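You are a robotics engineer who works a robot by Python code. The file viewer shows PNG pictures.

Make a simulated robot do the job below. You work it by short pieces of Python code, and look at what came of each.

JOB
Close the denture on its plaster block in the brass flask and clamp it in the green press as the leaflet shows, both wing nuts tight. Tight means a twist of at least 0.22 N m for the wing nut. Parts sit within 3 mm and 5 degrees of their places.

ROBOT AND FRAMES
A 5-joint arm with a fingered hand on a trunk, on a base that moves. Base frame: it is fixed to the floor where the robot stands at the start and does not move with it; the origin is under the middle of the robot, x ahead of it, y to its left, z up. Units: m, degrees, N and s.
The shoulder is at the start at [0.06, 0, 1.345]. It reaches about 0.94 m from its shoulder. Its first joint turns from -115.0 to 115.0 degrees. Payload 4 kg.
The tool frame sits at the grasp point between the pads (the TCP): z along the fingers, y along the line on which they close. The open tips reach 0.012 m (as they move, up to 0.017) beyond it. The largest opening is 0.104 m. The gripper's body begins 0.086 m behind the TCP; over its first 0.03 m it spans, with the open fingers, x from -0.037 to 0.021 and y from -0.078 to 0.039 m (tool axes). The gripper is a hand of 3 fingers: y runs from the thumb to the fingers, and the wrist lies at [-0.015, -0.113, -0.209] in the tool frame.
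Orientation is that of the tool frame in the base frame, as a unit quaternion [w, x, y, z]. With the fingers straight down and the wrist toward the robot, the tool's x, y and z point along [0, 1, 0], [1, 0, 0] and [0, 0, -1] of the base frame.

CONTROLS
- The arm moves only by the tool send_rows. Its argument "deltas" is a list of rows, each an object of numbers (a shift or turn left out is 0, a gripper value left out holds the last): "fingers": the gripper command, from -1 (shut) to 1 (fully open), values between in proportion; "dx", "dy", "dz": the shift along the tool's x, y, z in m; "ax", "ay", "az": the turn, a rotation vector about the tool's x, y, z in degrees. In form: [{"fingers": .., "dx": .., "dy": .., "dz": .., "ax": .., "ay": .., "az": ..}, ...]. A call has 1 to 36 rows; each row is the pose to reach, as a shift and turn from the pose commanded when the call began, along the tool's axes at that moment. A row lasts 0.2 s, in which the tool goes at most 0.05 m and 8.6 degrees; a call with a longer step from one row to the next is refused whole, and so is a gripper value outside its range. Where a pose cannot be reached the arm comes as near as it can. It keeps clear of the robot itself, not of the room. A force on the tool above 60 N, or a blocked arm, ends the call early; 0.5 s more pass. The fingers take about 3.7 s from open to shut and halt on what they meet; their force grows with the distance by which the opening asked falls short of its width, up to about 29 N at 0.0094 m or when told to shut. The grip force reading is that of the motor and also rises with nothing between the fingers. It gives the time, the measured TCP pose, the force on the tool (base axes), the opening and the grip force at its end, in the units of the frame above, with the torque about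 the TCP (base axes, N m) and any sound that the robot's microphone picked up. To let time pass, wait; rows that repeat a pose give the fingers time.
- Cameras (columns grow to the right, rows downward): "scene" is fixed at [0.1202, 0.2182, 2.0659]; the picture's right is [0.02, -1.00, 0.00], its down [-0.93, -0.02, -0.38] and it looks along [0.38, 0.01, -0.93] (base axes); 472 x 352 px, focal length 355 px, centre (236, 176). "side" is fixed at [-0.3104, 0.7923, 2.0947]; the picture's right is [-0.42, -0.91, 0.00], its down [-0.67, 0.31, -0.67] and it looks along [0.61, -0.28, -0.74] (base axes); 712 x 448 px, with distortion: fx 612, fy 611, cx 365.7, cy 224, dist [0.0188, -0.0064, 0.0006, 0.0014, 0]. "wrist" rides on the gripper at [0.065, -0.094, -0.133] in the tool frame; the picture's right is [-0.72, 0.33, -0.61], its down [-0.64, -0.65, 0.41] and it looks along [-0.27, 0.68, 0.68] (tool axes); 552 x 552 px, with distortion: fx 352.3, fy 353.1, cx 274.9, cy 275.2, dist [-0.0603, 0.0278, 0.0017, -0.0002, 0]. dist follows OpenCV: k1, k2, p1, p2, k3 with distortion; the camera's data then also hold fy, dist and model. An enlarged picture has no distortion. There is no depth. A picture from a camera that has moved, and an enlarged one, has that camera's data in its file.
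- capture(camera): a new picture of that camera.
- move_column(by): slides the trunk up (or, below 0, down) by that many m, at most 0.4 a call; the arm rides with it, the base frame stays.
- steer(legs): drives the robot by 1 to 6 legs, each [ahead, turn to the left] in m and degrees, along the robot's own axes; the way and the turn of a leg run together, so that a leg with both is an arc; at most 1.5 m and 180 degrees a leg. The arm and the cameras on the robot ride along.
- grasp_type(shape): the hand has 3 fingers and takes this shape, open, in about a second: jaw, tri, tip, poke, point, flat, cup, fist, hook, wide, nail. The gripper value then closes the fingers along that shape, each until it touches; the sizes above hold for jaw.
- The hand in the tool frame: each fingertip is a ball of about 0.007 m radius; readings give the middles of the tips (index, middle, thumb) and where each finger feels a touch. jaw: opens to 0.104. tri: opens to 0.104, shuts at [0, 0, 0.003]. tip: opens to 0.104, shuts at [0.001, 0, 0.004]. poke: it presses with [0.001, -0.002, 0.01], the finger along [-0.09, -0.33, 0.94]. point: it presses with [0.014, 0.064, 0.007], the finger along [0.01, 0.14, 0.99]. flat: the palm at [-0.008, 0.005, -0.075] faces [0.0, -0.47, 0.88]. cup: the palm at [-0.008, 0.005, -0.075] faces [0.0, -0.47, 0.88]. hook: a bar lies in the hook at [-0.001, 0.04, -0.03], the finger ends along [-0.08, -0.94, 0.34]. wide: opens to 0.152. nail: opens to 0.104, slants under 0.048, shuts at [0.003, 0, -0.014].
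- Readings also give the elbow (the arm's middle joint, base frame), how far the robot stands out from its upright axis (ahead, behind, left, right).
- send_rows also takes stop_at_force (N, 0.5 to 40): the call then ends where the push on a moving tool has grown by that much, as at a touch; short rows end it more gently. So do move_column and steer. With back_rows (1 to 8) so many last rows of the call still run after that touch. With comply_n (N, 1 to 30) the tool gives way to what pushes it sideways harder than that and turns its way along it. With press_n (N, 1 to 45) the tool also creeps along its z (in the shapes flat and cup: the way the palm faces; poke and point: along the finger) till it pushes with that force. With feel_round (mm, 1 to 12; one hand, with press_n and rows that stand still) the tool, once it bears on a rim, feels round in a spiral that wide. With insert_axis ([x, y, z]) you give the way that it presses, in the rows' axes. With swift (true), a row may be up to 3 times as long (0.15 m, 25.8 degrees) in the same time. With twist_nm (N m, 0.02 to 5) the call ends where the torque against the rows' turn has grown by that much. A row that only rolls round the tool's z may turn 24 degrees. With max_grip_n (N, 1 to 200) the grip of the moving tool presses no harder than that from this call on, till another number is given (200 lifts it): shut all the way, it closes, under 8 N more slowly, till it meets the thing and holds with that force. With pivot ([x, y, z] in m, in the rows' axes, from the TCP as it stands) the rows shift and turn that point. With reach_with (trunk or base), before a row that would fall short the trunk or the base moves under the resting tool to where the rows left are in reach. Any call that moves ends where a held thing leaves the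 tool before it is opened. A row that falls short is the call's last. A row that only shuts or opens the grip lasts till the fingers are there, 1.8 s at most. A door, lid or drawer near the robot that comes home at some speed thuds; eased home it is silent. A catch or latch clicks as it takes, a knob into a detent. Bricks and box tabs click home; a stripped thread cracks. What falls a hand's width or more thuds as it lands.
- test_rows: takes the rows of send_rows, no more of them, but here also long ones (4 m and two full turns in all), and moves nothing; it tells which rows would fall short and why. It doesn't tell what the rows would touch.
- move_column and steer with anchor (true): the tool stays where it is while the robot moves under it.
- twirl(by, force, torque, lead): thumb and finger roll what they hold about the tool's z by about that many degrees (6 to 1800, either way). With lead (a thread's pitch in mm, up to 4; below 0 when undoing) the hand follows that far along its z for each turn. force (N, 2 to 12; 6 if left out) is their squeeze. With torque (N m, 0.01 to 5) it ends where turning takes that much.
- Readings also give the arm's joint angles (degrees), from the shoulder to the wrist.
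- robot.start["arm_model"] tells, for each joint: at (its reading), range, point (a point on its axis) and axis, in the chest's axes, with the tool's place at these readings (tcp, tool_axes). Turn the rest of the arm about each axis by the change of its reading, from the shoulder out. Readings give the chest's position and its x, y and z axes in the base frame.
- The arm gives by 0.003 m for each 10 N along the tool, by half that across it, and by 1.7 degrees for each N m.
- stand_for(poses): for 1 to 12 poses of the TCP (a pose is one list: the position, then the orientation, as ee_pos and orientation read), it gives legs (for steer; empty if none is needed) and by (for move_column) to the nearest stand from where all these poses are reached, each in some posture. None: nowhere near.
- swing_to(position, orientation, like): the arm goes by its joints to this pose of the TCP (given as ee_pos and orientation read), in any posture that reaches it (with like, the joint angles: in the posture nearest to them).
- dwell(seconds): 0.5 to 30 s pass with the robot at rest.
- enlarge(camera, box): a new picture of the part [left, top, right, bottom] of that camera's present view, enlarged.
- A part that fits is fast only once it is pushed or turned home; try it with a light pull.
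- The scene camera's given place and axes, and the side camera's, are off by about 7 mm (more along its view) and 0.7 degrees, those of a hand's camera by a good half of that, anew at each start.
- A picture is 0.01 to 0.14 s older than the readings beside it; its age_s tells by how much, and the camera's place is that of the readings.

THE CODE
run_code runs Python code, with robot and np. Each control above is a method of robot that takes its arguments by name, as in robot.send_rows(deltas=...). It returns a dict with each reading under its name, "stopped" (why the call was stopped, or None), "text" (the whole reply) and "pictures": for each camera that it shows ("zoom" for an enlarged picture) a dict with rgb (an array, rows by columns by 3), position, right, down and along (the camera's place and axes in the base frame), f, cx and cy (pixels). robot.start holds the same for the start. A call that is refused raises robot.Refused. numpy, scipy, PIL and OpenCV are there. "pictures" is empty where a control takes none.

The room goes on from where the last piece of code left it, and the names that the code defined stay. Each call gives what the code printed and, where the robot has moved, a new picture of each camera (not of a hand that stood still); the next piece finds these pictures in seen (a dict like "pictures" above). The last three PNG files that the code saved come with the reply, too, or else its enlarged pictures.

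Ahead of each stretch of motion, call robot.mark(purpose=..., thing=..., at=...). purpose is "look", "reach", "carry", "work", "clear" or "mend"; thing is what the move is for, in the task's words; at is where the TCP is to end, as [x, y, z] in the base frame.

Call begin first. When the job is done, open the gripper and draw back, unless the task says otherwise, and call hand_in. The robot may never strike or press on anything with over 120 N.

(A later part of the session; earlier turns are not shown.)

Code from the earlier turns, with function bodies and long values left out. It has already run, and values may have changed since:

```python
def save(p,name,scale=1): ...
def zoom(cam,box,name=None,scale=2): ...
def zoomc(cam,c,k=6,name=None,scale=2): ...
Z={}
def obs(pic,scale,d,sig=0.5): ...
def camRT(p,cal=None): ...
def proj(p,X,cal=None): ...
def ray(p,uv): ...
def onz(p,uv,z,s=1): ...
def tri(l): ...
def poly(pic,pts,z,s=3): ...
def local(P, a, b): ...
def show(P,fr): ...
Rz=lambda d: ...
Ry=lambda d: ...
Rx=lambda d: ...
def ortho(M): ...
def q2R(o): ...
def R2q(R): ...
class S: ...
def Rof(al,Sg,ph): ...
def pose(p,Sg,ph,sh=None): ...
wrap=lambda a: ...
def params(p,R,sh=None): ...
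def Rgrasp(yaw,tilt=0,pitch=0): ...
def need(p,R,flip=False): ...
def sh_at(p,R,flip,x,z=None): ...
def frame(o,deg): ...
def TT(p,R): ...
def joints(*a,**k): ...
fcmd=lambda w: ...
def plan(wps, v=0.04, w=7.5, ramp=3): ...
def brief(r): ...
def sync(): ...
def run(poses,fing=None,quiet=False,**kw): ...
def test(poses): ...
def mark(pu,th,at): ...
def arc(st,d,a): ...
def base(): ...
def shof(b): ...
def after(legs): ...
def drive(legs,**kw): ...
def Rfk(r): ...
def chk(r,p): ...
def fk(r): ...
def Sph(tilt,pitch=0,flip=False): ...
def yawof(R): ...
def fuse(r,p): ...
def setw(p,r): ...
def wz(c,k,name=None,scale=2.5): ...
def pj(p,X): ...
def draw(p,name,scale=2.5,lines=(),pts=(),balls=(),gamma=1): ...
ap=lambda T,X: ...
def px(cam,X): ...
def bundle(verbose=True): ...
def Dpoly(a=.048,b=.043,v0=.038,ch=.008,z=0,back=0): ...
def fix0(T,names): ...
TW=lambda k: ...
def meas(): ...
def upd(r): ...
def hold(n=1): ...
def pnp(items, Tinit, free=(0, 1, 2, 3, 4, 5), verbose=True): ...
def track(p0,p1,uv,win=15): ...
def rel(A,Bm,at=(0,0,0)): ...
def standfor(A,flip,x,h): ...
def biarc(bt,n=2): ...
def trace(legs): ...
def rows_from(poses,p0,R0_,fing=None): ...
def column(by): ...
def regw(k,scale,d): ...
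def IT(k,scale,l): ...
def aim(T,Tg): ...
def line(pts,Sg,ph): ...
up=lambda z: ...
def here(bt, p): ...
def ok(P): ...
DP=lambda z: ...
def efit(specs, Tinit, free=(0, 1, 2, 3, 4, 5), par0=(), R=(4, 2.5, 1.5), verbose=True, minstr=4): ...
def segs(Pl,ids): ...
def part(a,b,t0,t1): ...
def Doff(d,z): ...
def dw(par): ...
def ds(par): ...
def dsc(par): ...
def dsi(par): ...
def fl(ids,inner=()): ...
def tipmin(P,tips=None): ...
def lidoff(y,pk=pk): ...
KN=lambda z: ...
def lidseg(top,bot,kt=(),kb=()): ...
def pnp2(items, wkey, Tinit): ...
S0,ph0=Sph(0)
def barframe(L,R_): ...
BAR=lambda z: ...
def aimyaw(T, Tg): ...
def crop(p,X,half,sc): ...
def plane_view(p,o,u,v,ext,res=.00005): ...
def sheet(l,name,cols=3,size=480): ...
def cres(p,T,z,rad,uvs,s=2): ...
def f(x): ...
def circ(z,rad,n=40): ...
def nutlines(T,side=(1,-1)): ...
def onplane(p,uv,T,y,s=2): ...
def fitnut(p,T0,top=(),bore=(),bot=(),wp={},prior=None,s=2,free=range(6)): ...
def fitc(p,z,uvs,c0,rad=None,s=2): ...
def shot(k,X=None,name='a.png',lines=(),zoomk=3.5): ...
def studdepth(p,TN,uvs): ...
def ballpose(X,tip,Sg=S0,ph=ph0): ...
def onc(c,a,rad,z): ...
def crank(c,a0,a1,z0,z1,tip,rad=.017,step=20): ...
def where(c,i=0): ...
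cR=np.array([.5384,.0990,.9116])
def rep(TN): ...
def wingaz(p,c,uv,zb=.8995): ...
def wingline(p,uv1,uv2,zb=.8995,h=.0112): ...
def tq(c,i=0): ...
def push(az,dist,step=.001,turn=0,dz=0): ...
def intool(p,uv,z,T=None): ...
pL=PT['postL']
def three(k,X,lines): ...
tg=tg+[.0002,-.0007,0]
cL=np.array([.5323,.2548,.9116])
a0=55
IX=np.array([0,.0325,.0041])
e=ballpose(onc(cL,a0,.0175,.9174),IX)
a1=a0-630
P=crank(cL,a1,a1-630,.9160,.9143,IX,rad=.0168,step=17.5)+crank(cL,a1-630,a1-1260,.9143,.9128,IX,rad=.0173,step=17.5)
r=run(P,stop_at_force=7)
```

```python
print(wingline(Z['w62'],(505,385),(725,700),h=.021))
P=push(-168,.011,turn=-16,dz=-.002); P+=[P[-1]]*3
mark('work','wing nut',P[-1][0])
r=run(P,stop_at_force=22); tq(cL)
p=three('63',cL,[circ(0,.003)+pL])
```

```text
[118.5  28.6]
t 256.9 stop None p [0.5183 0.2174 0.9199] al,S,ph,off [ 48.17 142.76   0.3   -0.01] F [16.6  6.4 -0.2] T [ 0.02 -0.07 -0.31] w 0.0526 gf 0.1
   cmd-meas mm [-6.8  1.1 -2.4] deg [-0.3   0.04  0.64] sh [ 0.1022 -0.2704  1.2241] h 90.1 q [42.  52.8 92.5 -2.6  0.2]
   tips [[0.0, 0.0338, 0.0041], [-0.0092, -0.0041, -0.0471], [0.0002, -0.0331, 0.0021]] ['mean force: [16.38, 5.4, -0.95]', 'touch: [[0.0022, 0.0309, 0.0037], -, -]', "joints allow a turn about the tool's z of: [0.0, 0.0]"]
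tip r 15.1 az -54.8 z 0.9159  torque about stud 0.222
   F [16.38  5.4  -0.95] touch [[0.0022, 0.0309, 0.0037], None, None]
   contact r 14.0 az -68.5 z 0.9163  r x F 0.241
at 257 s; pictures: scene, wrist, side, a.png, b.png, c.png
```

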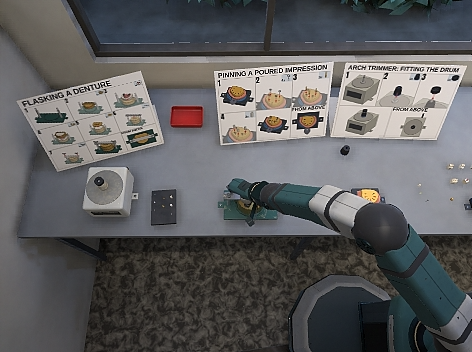

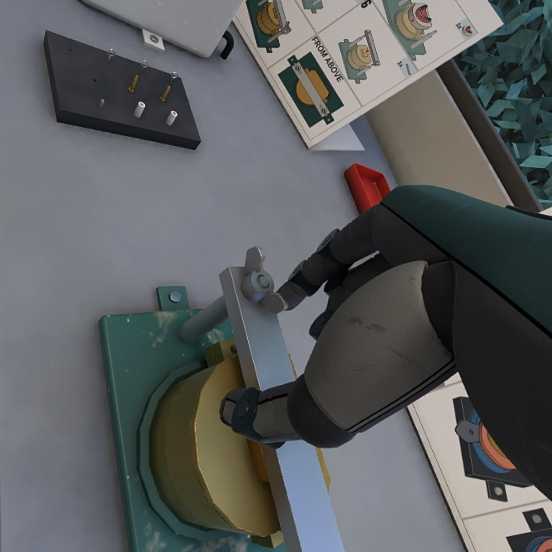

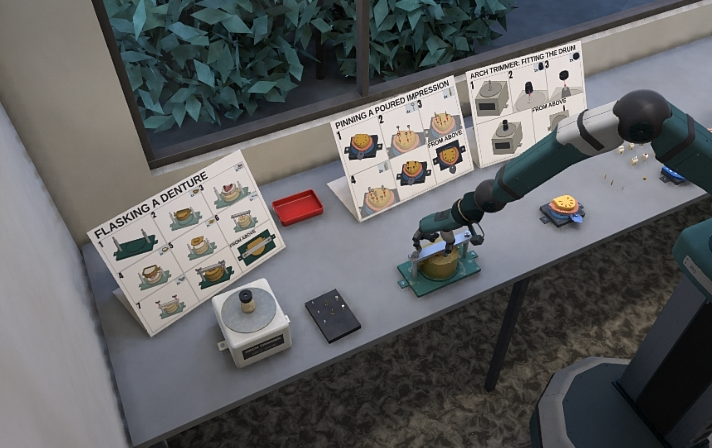

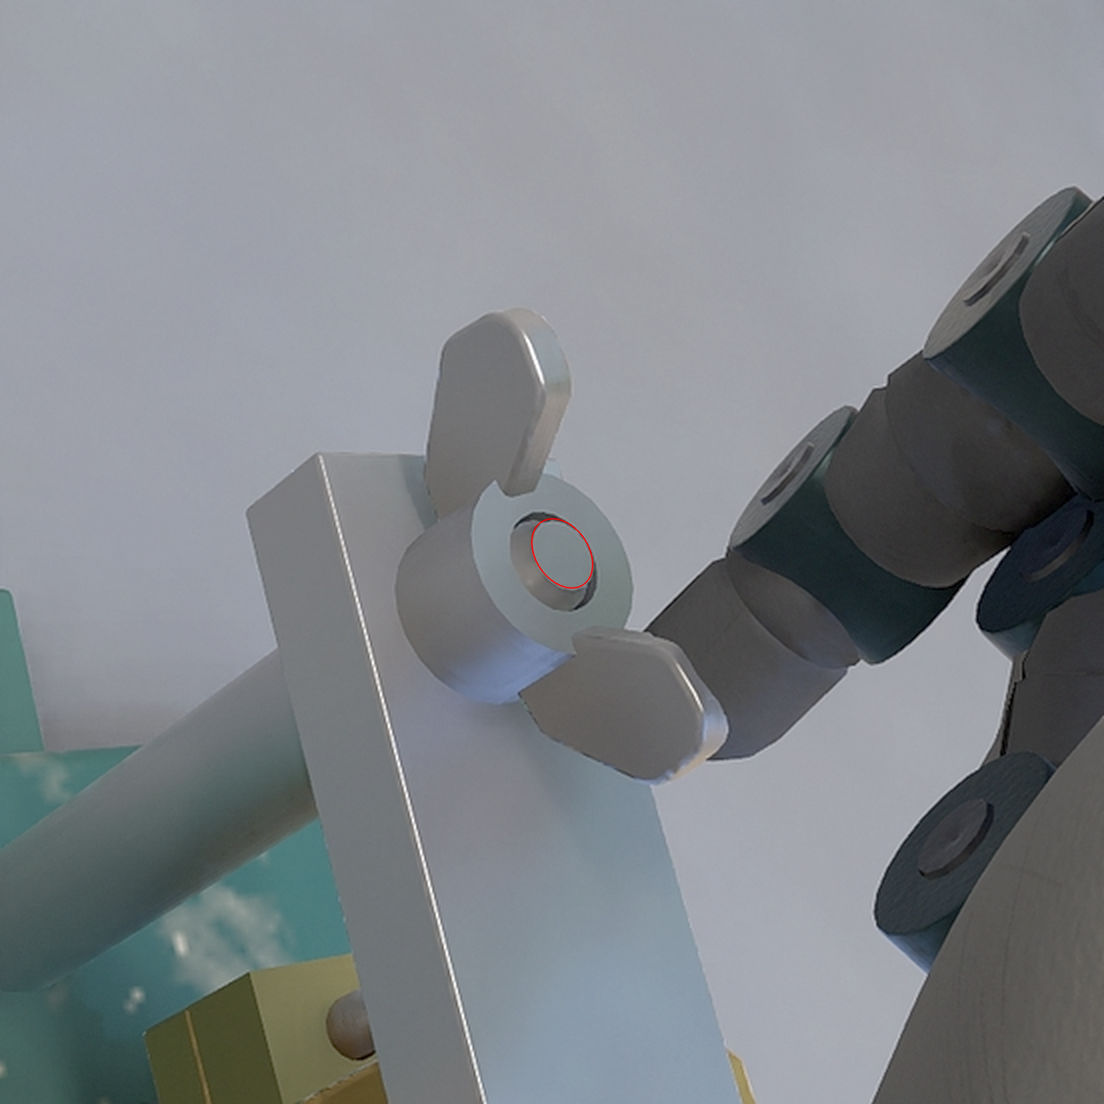

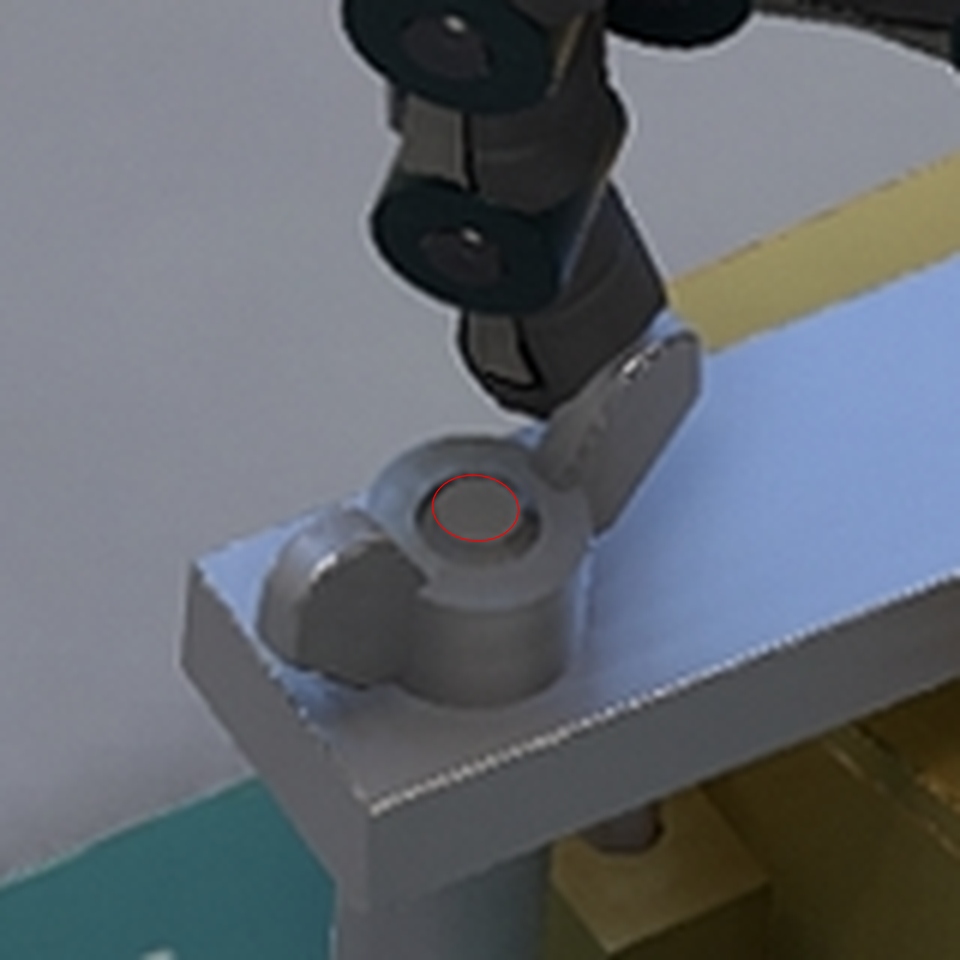

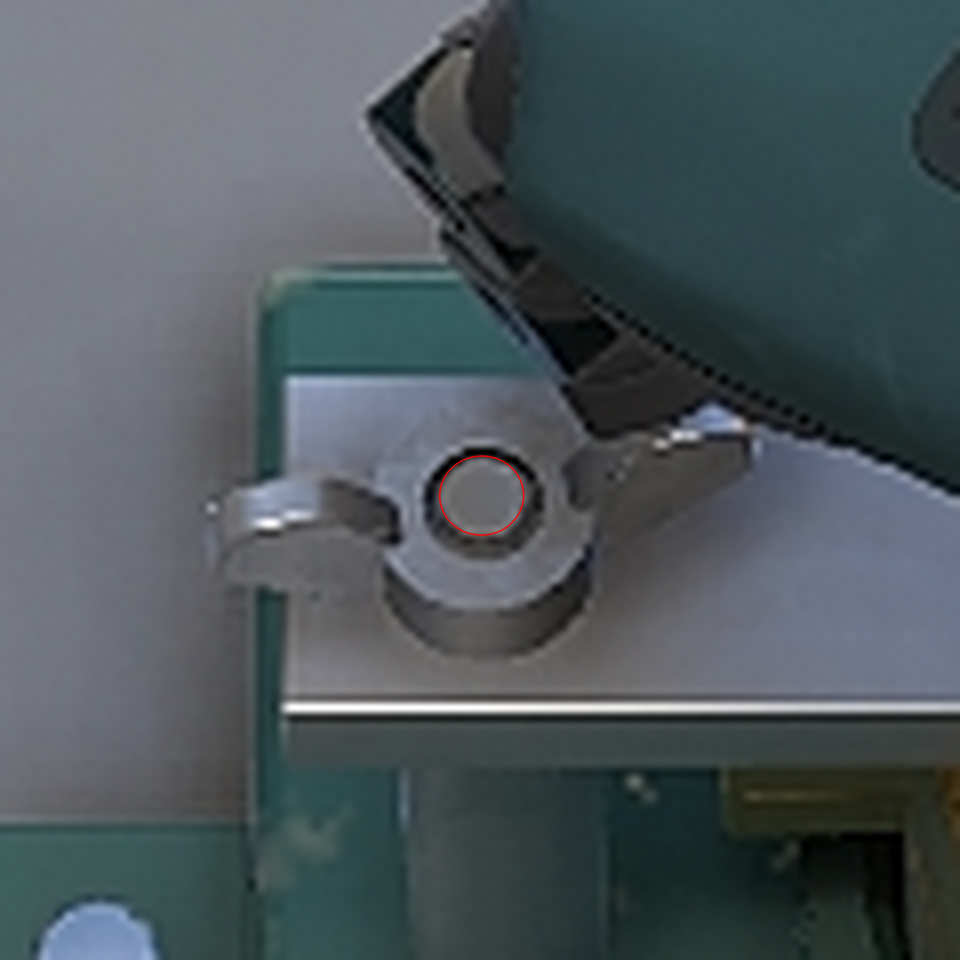

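```python
print(wingline(Z['c62'],(290,570),(665,398),h=.021) if False else '', [np.round(np.degrees(np.arctan2(*(onz(Z[k],a,.9205,8)-onz(Z[k],b,.9205,8))[[1,0]])),1) for k,a,b in (('c62',(290,570),(665,398)),('c63',(270,525),(700,435)))])
P=push(-176,.009,turn=-10,dz=-.001); P+=[P[-1]]*3
mark('work','wing nut',P[-1][0])
r=run(P,stop_at_force=14); tq(cL)
p=three('64',cL,[circ(0,.003)+pL])
```

```text
[np.float64(117.8), np.float64(104.3)]
t 259.9 stop None p [0.5149 0.216  0.9191] al,S,ph,off [ 48.25 142.38   0.53   0.05] F [26.9  5.6 -0.1] T [-0.02 -0.1  -0.54] w 0.0515 gf 0.1
   cmd-meas mm [-12.3   2.5  -2.7] deg [-0.71  0.14  1.46] sh [ 0.1028 -0.2691  1.2237] h 90.1 q [41.9 52.4 93.6 -3.8  0.5]
   tips [[-0.0014, 0.0339, 0.0049], [-0.0092, -0.0041, -0.0471], [0.0002, -0.0331, 0.0021]] ['mean force: [27.21, 4.39, -0.36]', 'touch: [[0.0015, 0.0315, 0.0037], -, -]', "joints allow a turn about the tool's z of: [0.0, 0.0]"]
tip r 15.8 az -66.4 z 0.9146  torque about stud 0.405
   F [27.21  4.39 -0.36] touch [[0.0015, 0.0315, 0.0037], None, None]
   contact r 14.6 az -79.8 z 0.9158  r x F 0.402
at 260 s; pictures: scene, wrist, side, a.png, b.png, c.png
```

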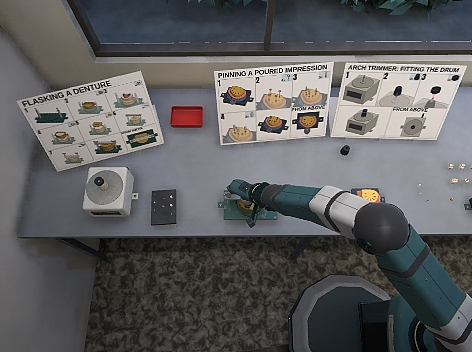

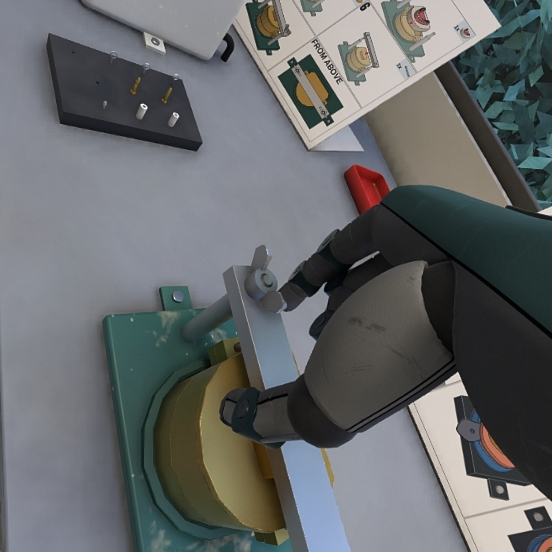

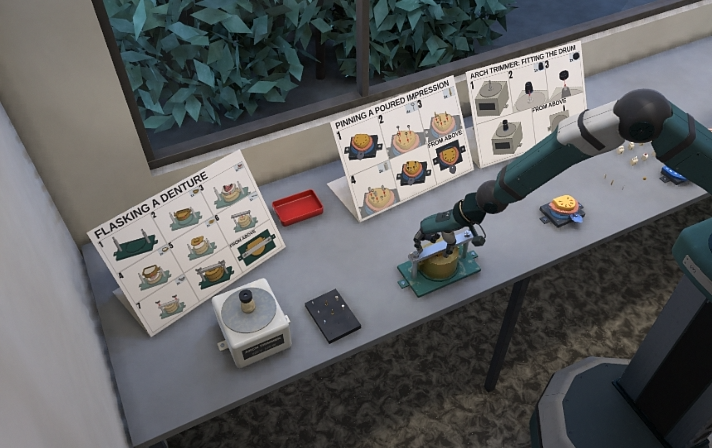

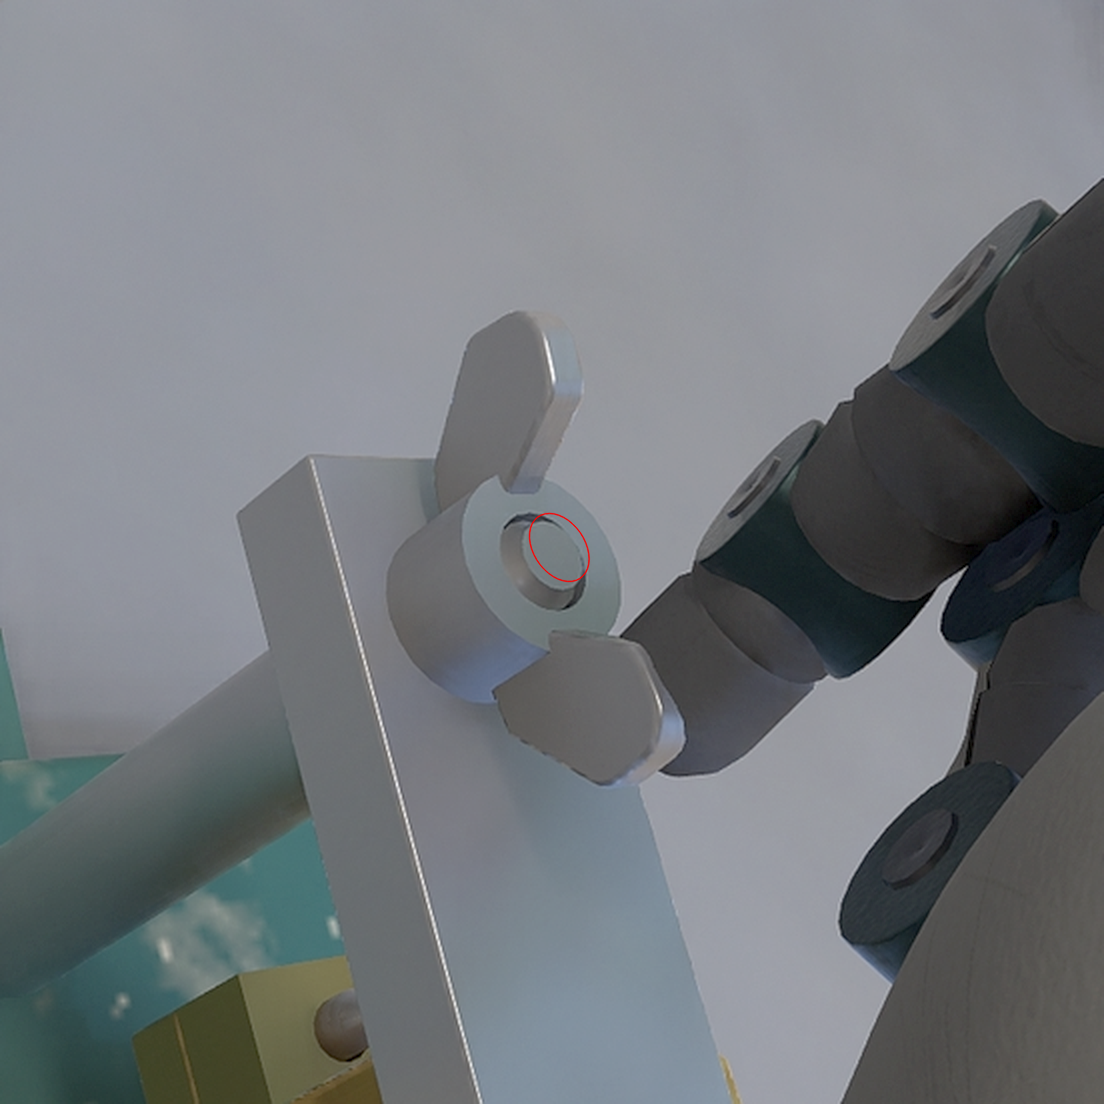

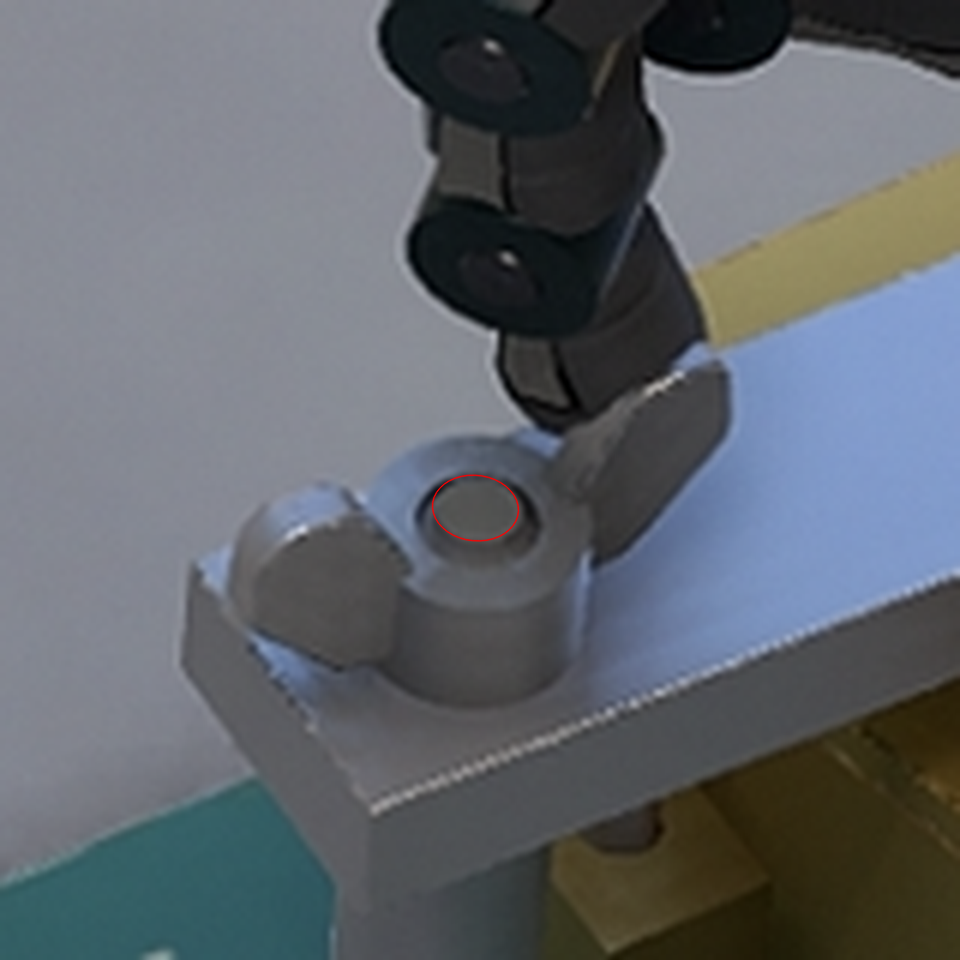

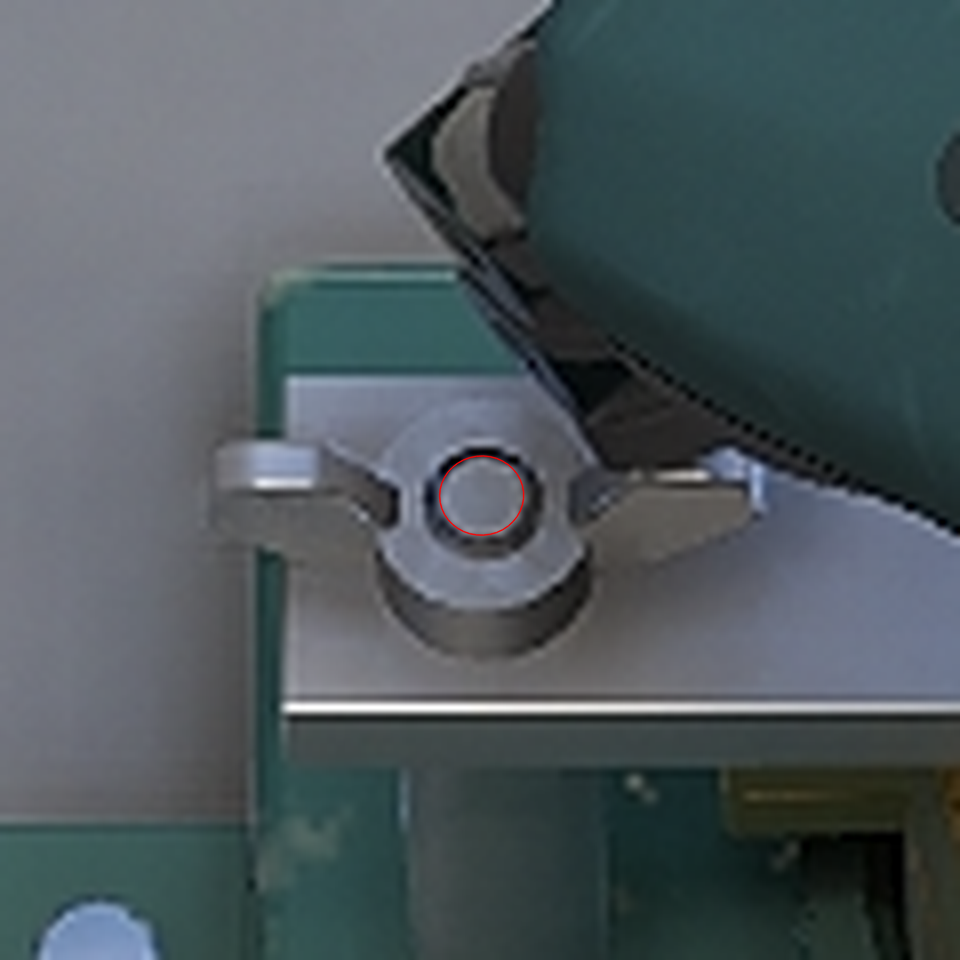

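```python
p0=S.cp.copy(); bk=np.array([1,0,0.])
P1=line([p0+bk*.003,p0+bk*.007,p0+bk*.012,p0+bk*.017+up(.001),p0+bk*.020+up(.005)],S0,ph0)
e=ballpose(onc(cR,-19,.0205,.9135),IX)
keep=S.cp,S.cR; S.cp,S.cR=P1[-1]
P2=plan([(P1[-1][0]+[.002,0,.018],S0,ph0),(P1[-1][0]+[.004,-.03,.03],S0,ph0),(e[0]+[0,.03,.033],S0,ph0),(e[0]+up(.02),S0,ph0),(e[0],S0,ph0)],v=.02)
S.cp,S.cR=keep
X=np.array([ap(TT(*x),S.tips[[0,2]]) for x in P2])
for cc in (cL,cR): print(np.round(np.c_[np.linalg.norm(X[...,:2]-cc[:2],axis=-1),X[...,2]-.9208]*1000).T)
if ok(P1+P2):
    mark('reach','wing nut',e[0])
    r=run(P1+P2); where(cR)
p=three('65',cR,[circ(0,.003)+cR])
```

```text
[[ 19.  20.  34.  52.  72.  91. 111. 131. 150. 165. 165. 165.]
 [ 68.  68.  82. 100. 117. 135. 153. 172. 190. 204. 204. 204.]
 [  2.  15.  24.  26.  26.  26.  25.  25.  22.  11.  -2.  -8.]
 [  5.  18.  27.  29.  28.  28.  28.  28.  25.  14.   1.  -5.]]
[[144. 144. 127. 108.  89.  70.  51.  34.  22.  22.  22.  22.]
 [102. 102.  87.  70.  54.  40.  33.  35.  46.  57.  57.  57.]
 [  2.  15.  24.  26.  26.  26.  25.  25.  22.  11.  -2.  -8.]
 [  5.  18.  27.  29.  28.  28.  28.  28.  25.  14.   1.  -5.]]
17 rows [ 41.0604  40.8463  91.4865 -14.424    0.0021   0.4418] [ 53.1659  53.3641 113.7869   0.2666   0.0021   0.5379] True
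t 263.5 stop None p [0.5309 0.0706 0.9183] al,S,ph,off [ 36.87 142.96  -0.11   0.01] F [ 0.5 -0.1 -0.9] T [-0.01 -0.02 -0.01] w 0.0494 gf 0.1
   cmd-meas mm [ 0.9  2.1 -0.7] deg [0.02 0.07 0.01] sh [ 0.1022 -0.2697  1.2235] h 90.1 q [ 53.3  44.3 113.  -14.4  -0.1]
   tips [[-0.0001, 0.0317, 0.004], [-0.0092, -0.0041, -0.0471], [0.0002, -0.0331, 0.0021]] ["joints allow a turn about the tool's z of: [0.0, 0.0]"]
tip r 20.2 az -27.6 z 0.9144  torque about stud 0.005
at 264 s; pictures: scene, wrist, side, a.png, b.png, c.png
```

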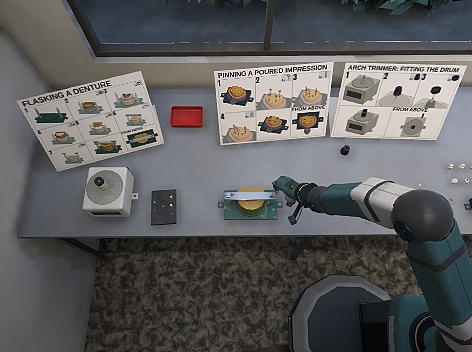

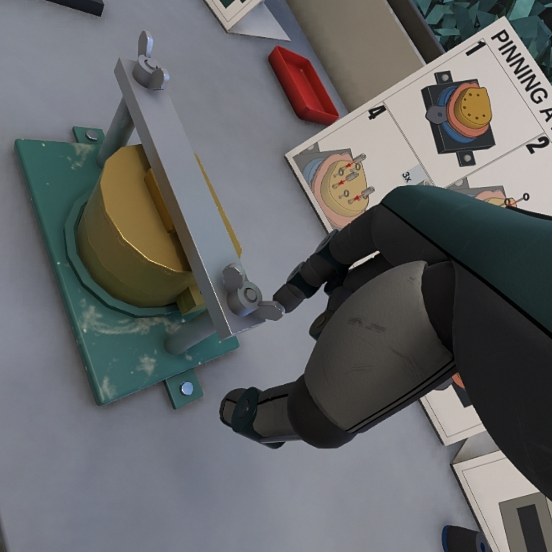

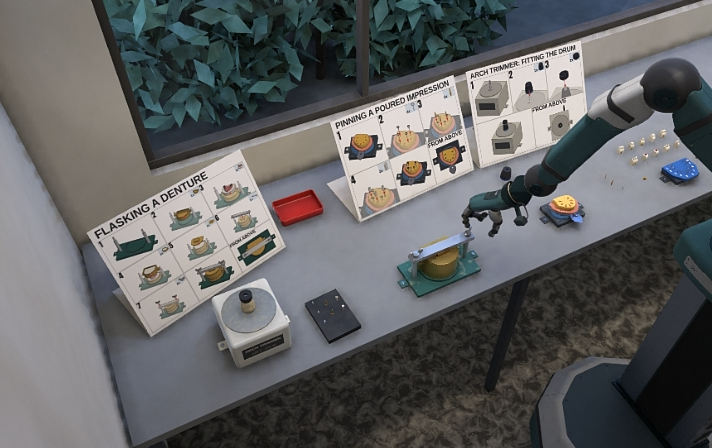

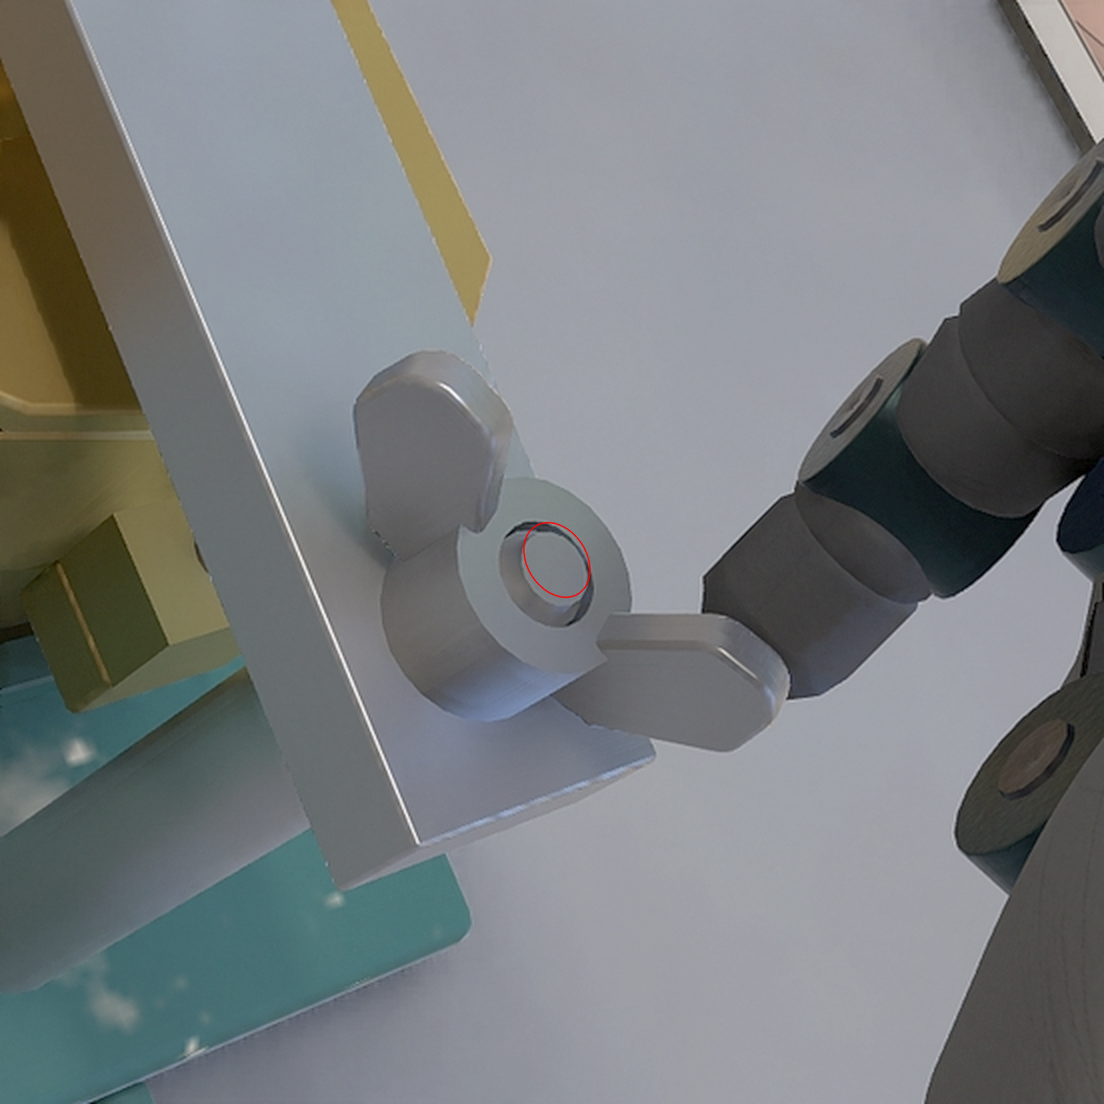

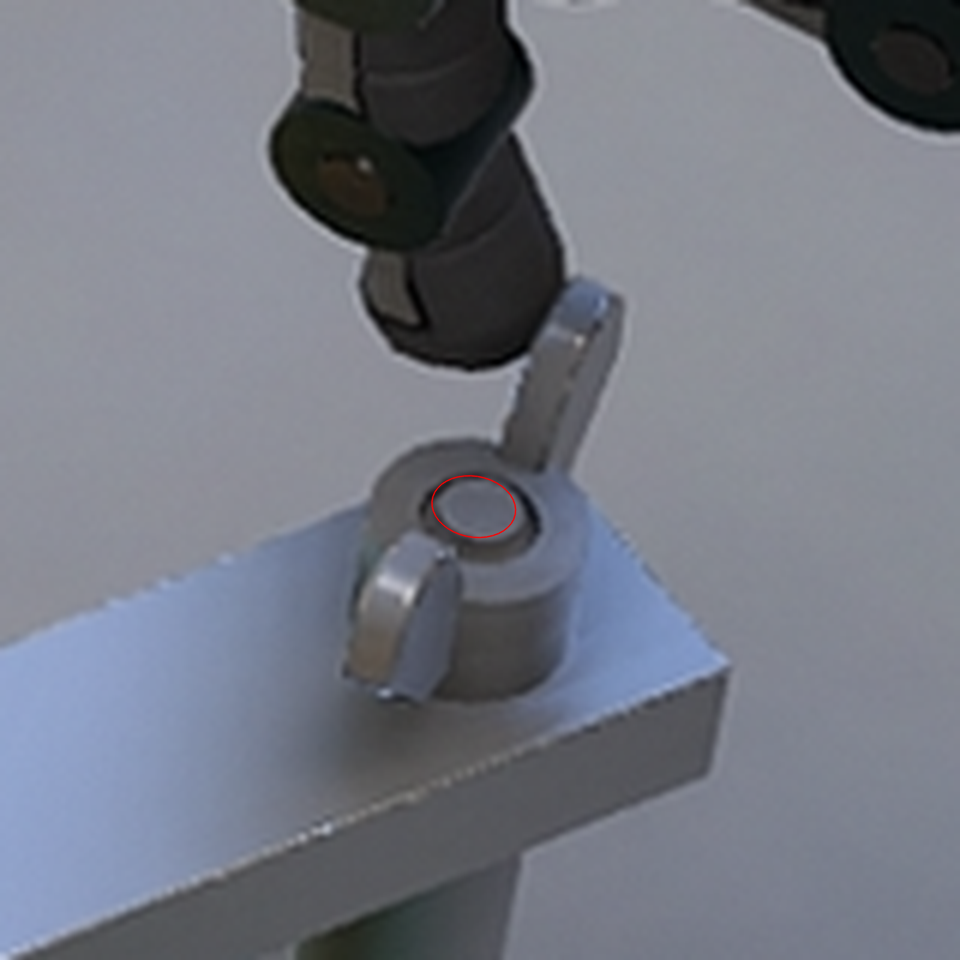

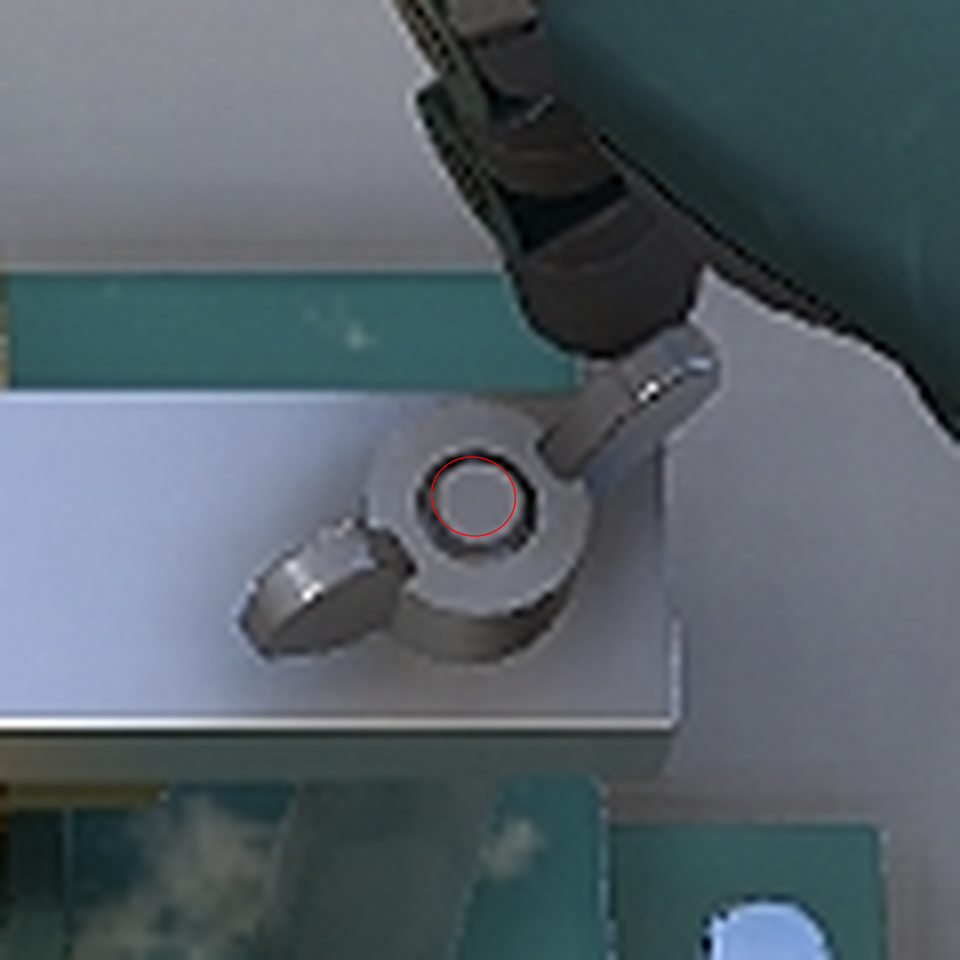

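```python
P0=push(150,.002,dz=-.0005)
keep=S.cp,S.cR; S.cp,S.cR=P0[-1]; P=P0+push(-148,.010,turn=-6,dz=-.002); S.cp,S.cR=keep
P+=[P[-1]]*3
mark('work','wing nut',P[-1][0])
r=run(P,stop_at_force=22); tq(cR)
p=three('66',cR,[circ(0,.003)+cR])
```

```text
t 267.0 stop None p [0.5237 0.0698 0.9171] al,S,ph,off [ 37.14 142.74   0.27   0.04] F [9.8 4.5 2.1] T [ 0.07 -0.08 -0.11] w 0.0539 gf 0.2
   cmd-meas mm [-2.4 -0.9 -2. ] deg [-0.31  0.09  0.38] sh [ 0.1016 -0.2693  1.2228] h 90.1 q [ 53.   43.9 114.7 -15.9   0.3]
   tips [[0.0003, 0.0351, 0.0041], [-0.0092, -0.0041, -0.0471], [0.0002, -0.0331, 0.0021]] ['mean force: [8.2, 4.22, 1.22]', 'touch: [[0.0001, 0.0318, 0.0044], -, -]', "joints allow a turn about the tool's z of: [0.0, 0.0]"]
tip r 15.4 az -30.7 z 0.9131  torque about stud 0.110
   F [8.2  4.22 1.22] touch [[0.0001, 0.0318, 0.0044], None, None]
   contact r 14.6 az -43.0 z 0.9128  r x F 0.127
at 267 s; pictures: scene, wrist, side, a.png, b.png, c.png
```

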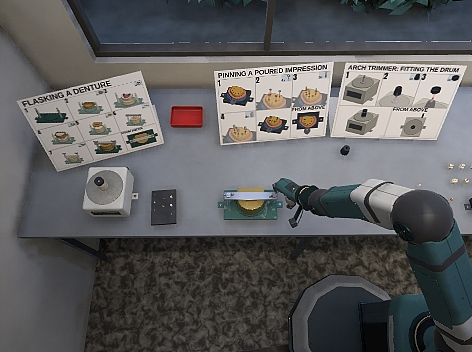

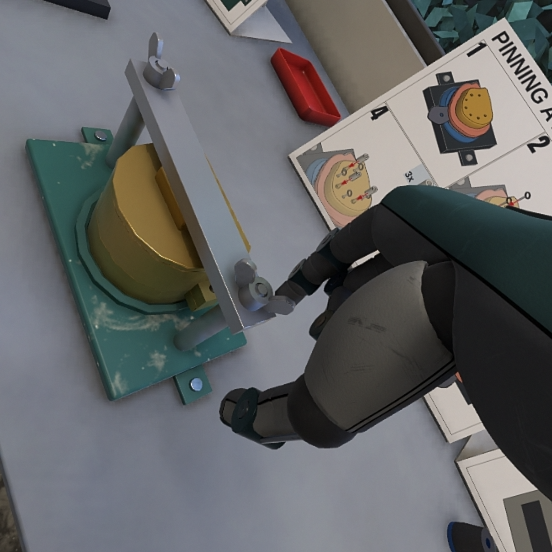

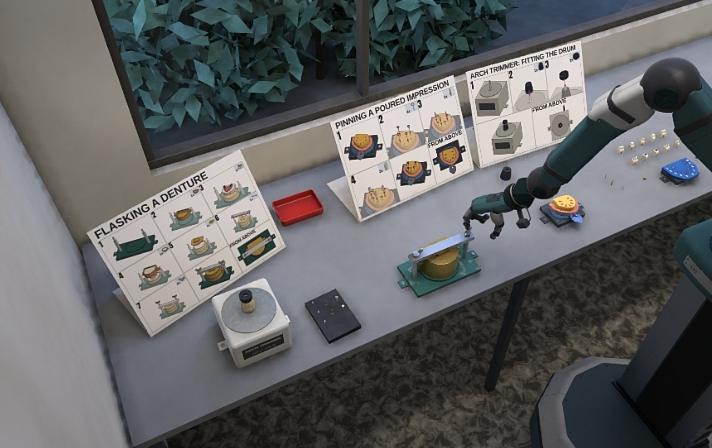

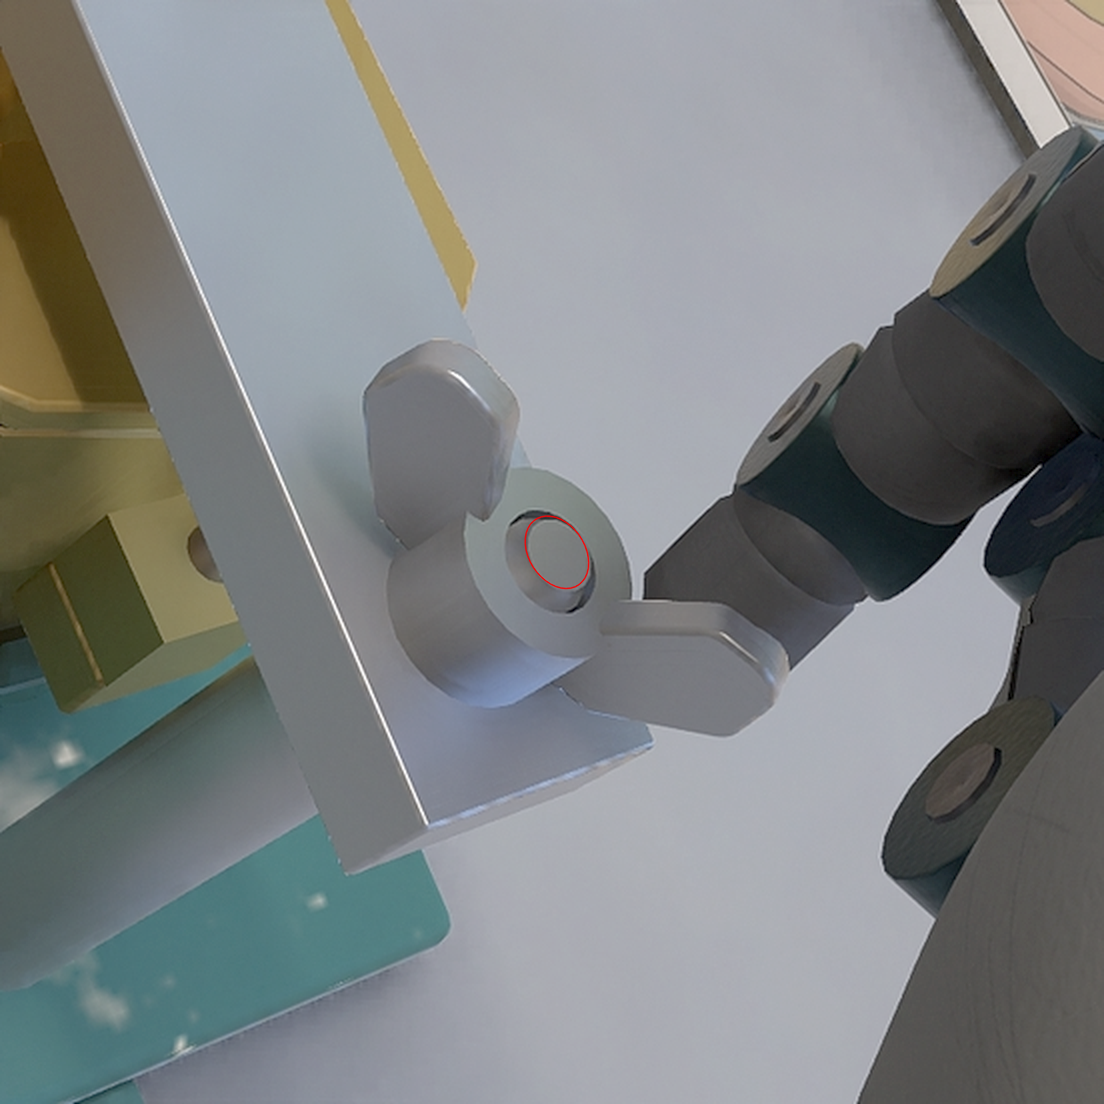

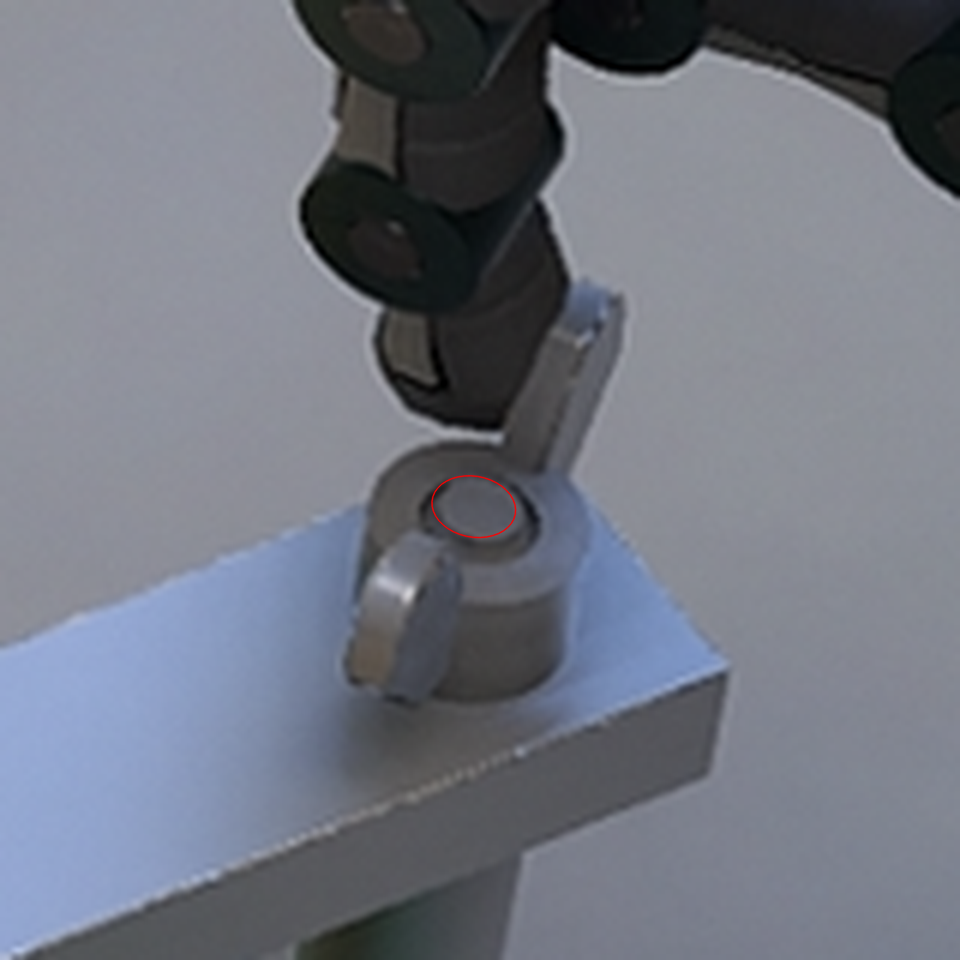

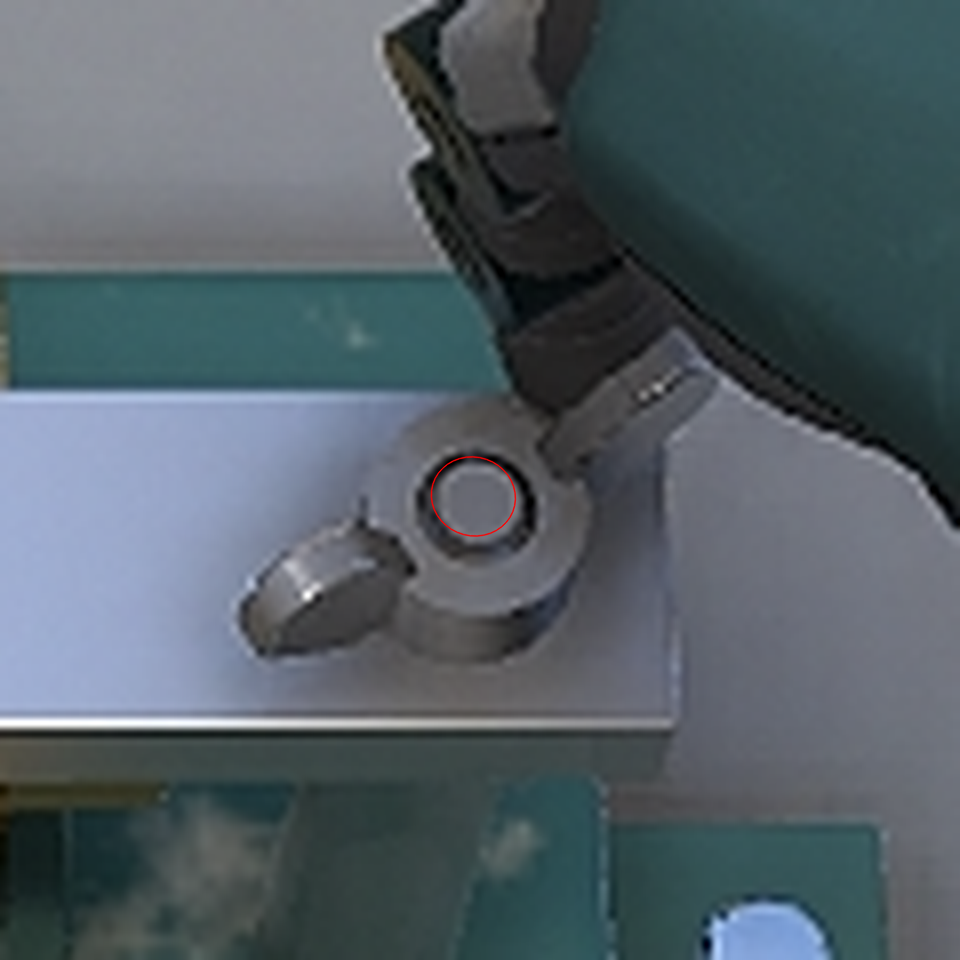

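```python
P=push(-140,.007,turn=-6,dz=-.001); P+=[P[-1]]*3
mark('work','wing nut',P[-1][0])
r=run(P,stop_at_force=19); tq(cR)
p=three('67',cR,[circ(0,.003)+cR])
```

```text
t 269.5 stop None p [0.5217 0.0684 0.9165] al,S,ph,off [ 37.21 142.25   0.37  -0.01] F [19.2 11.8  1.2] T [ 0.07 -0.08 -0.09] w 0.0541 gf 0.0
   cmd-meas mm [-5.8 -3.8 -2.4] deg [-0.63  0.48  0.33] sh [ 0.1028 -0.2688  1.223 ] h 90.1 q [ 53.   43.6 115.6 -17.1   0.3]
   tips [[0.0001, 0.0362, 0.0035], [-0.0092, -0.0041, -0.0471], [0.0002, -0.0331, 0.0021]] ['mean force: [17.84, 11.47, 1.22]', 'touch: [[0.0, 0.0311, 0.0043], -, -]', "joints allow a turn about the tool's z of: [0.0, 0.0]"]
tip r 15.0 az -35.6 z 0.9135  torque about stud 0.299
   F [17.84 11.47  1.22] touch [[0.0, 0.0311, 0.0043], None, None]
   contact r 14.4 az -55.4 z 0.9126  r x F 0.305
at 270 s; pictures: scene, wrist, side, a.png, b.png, c.png
```

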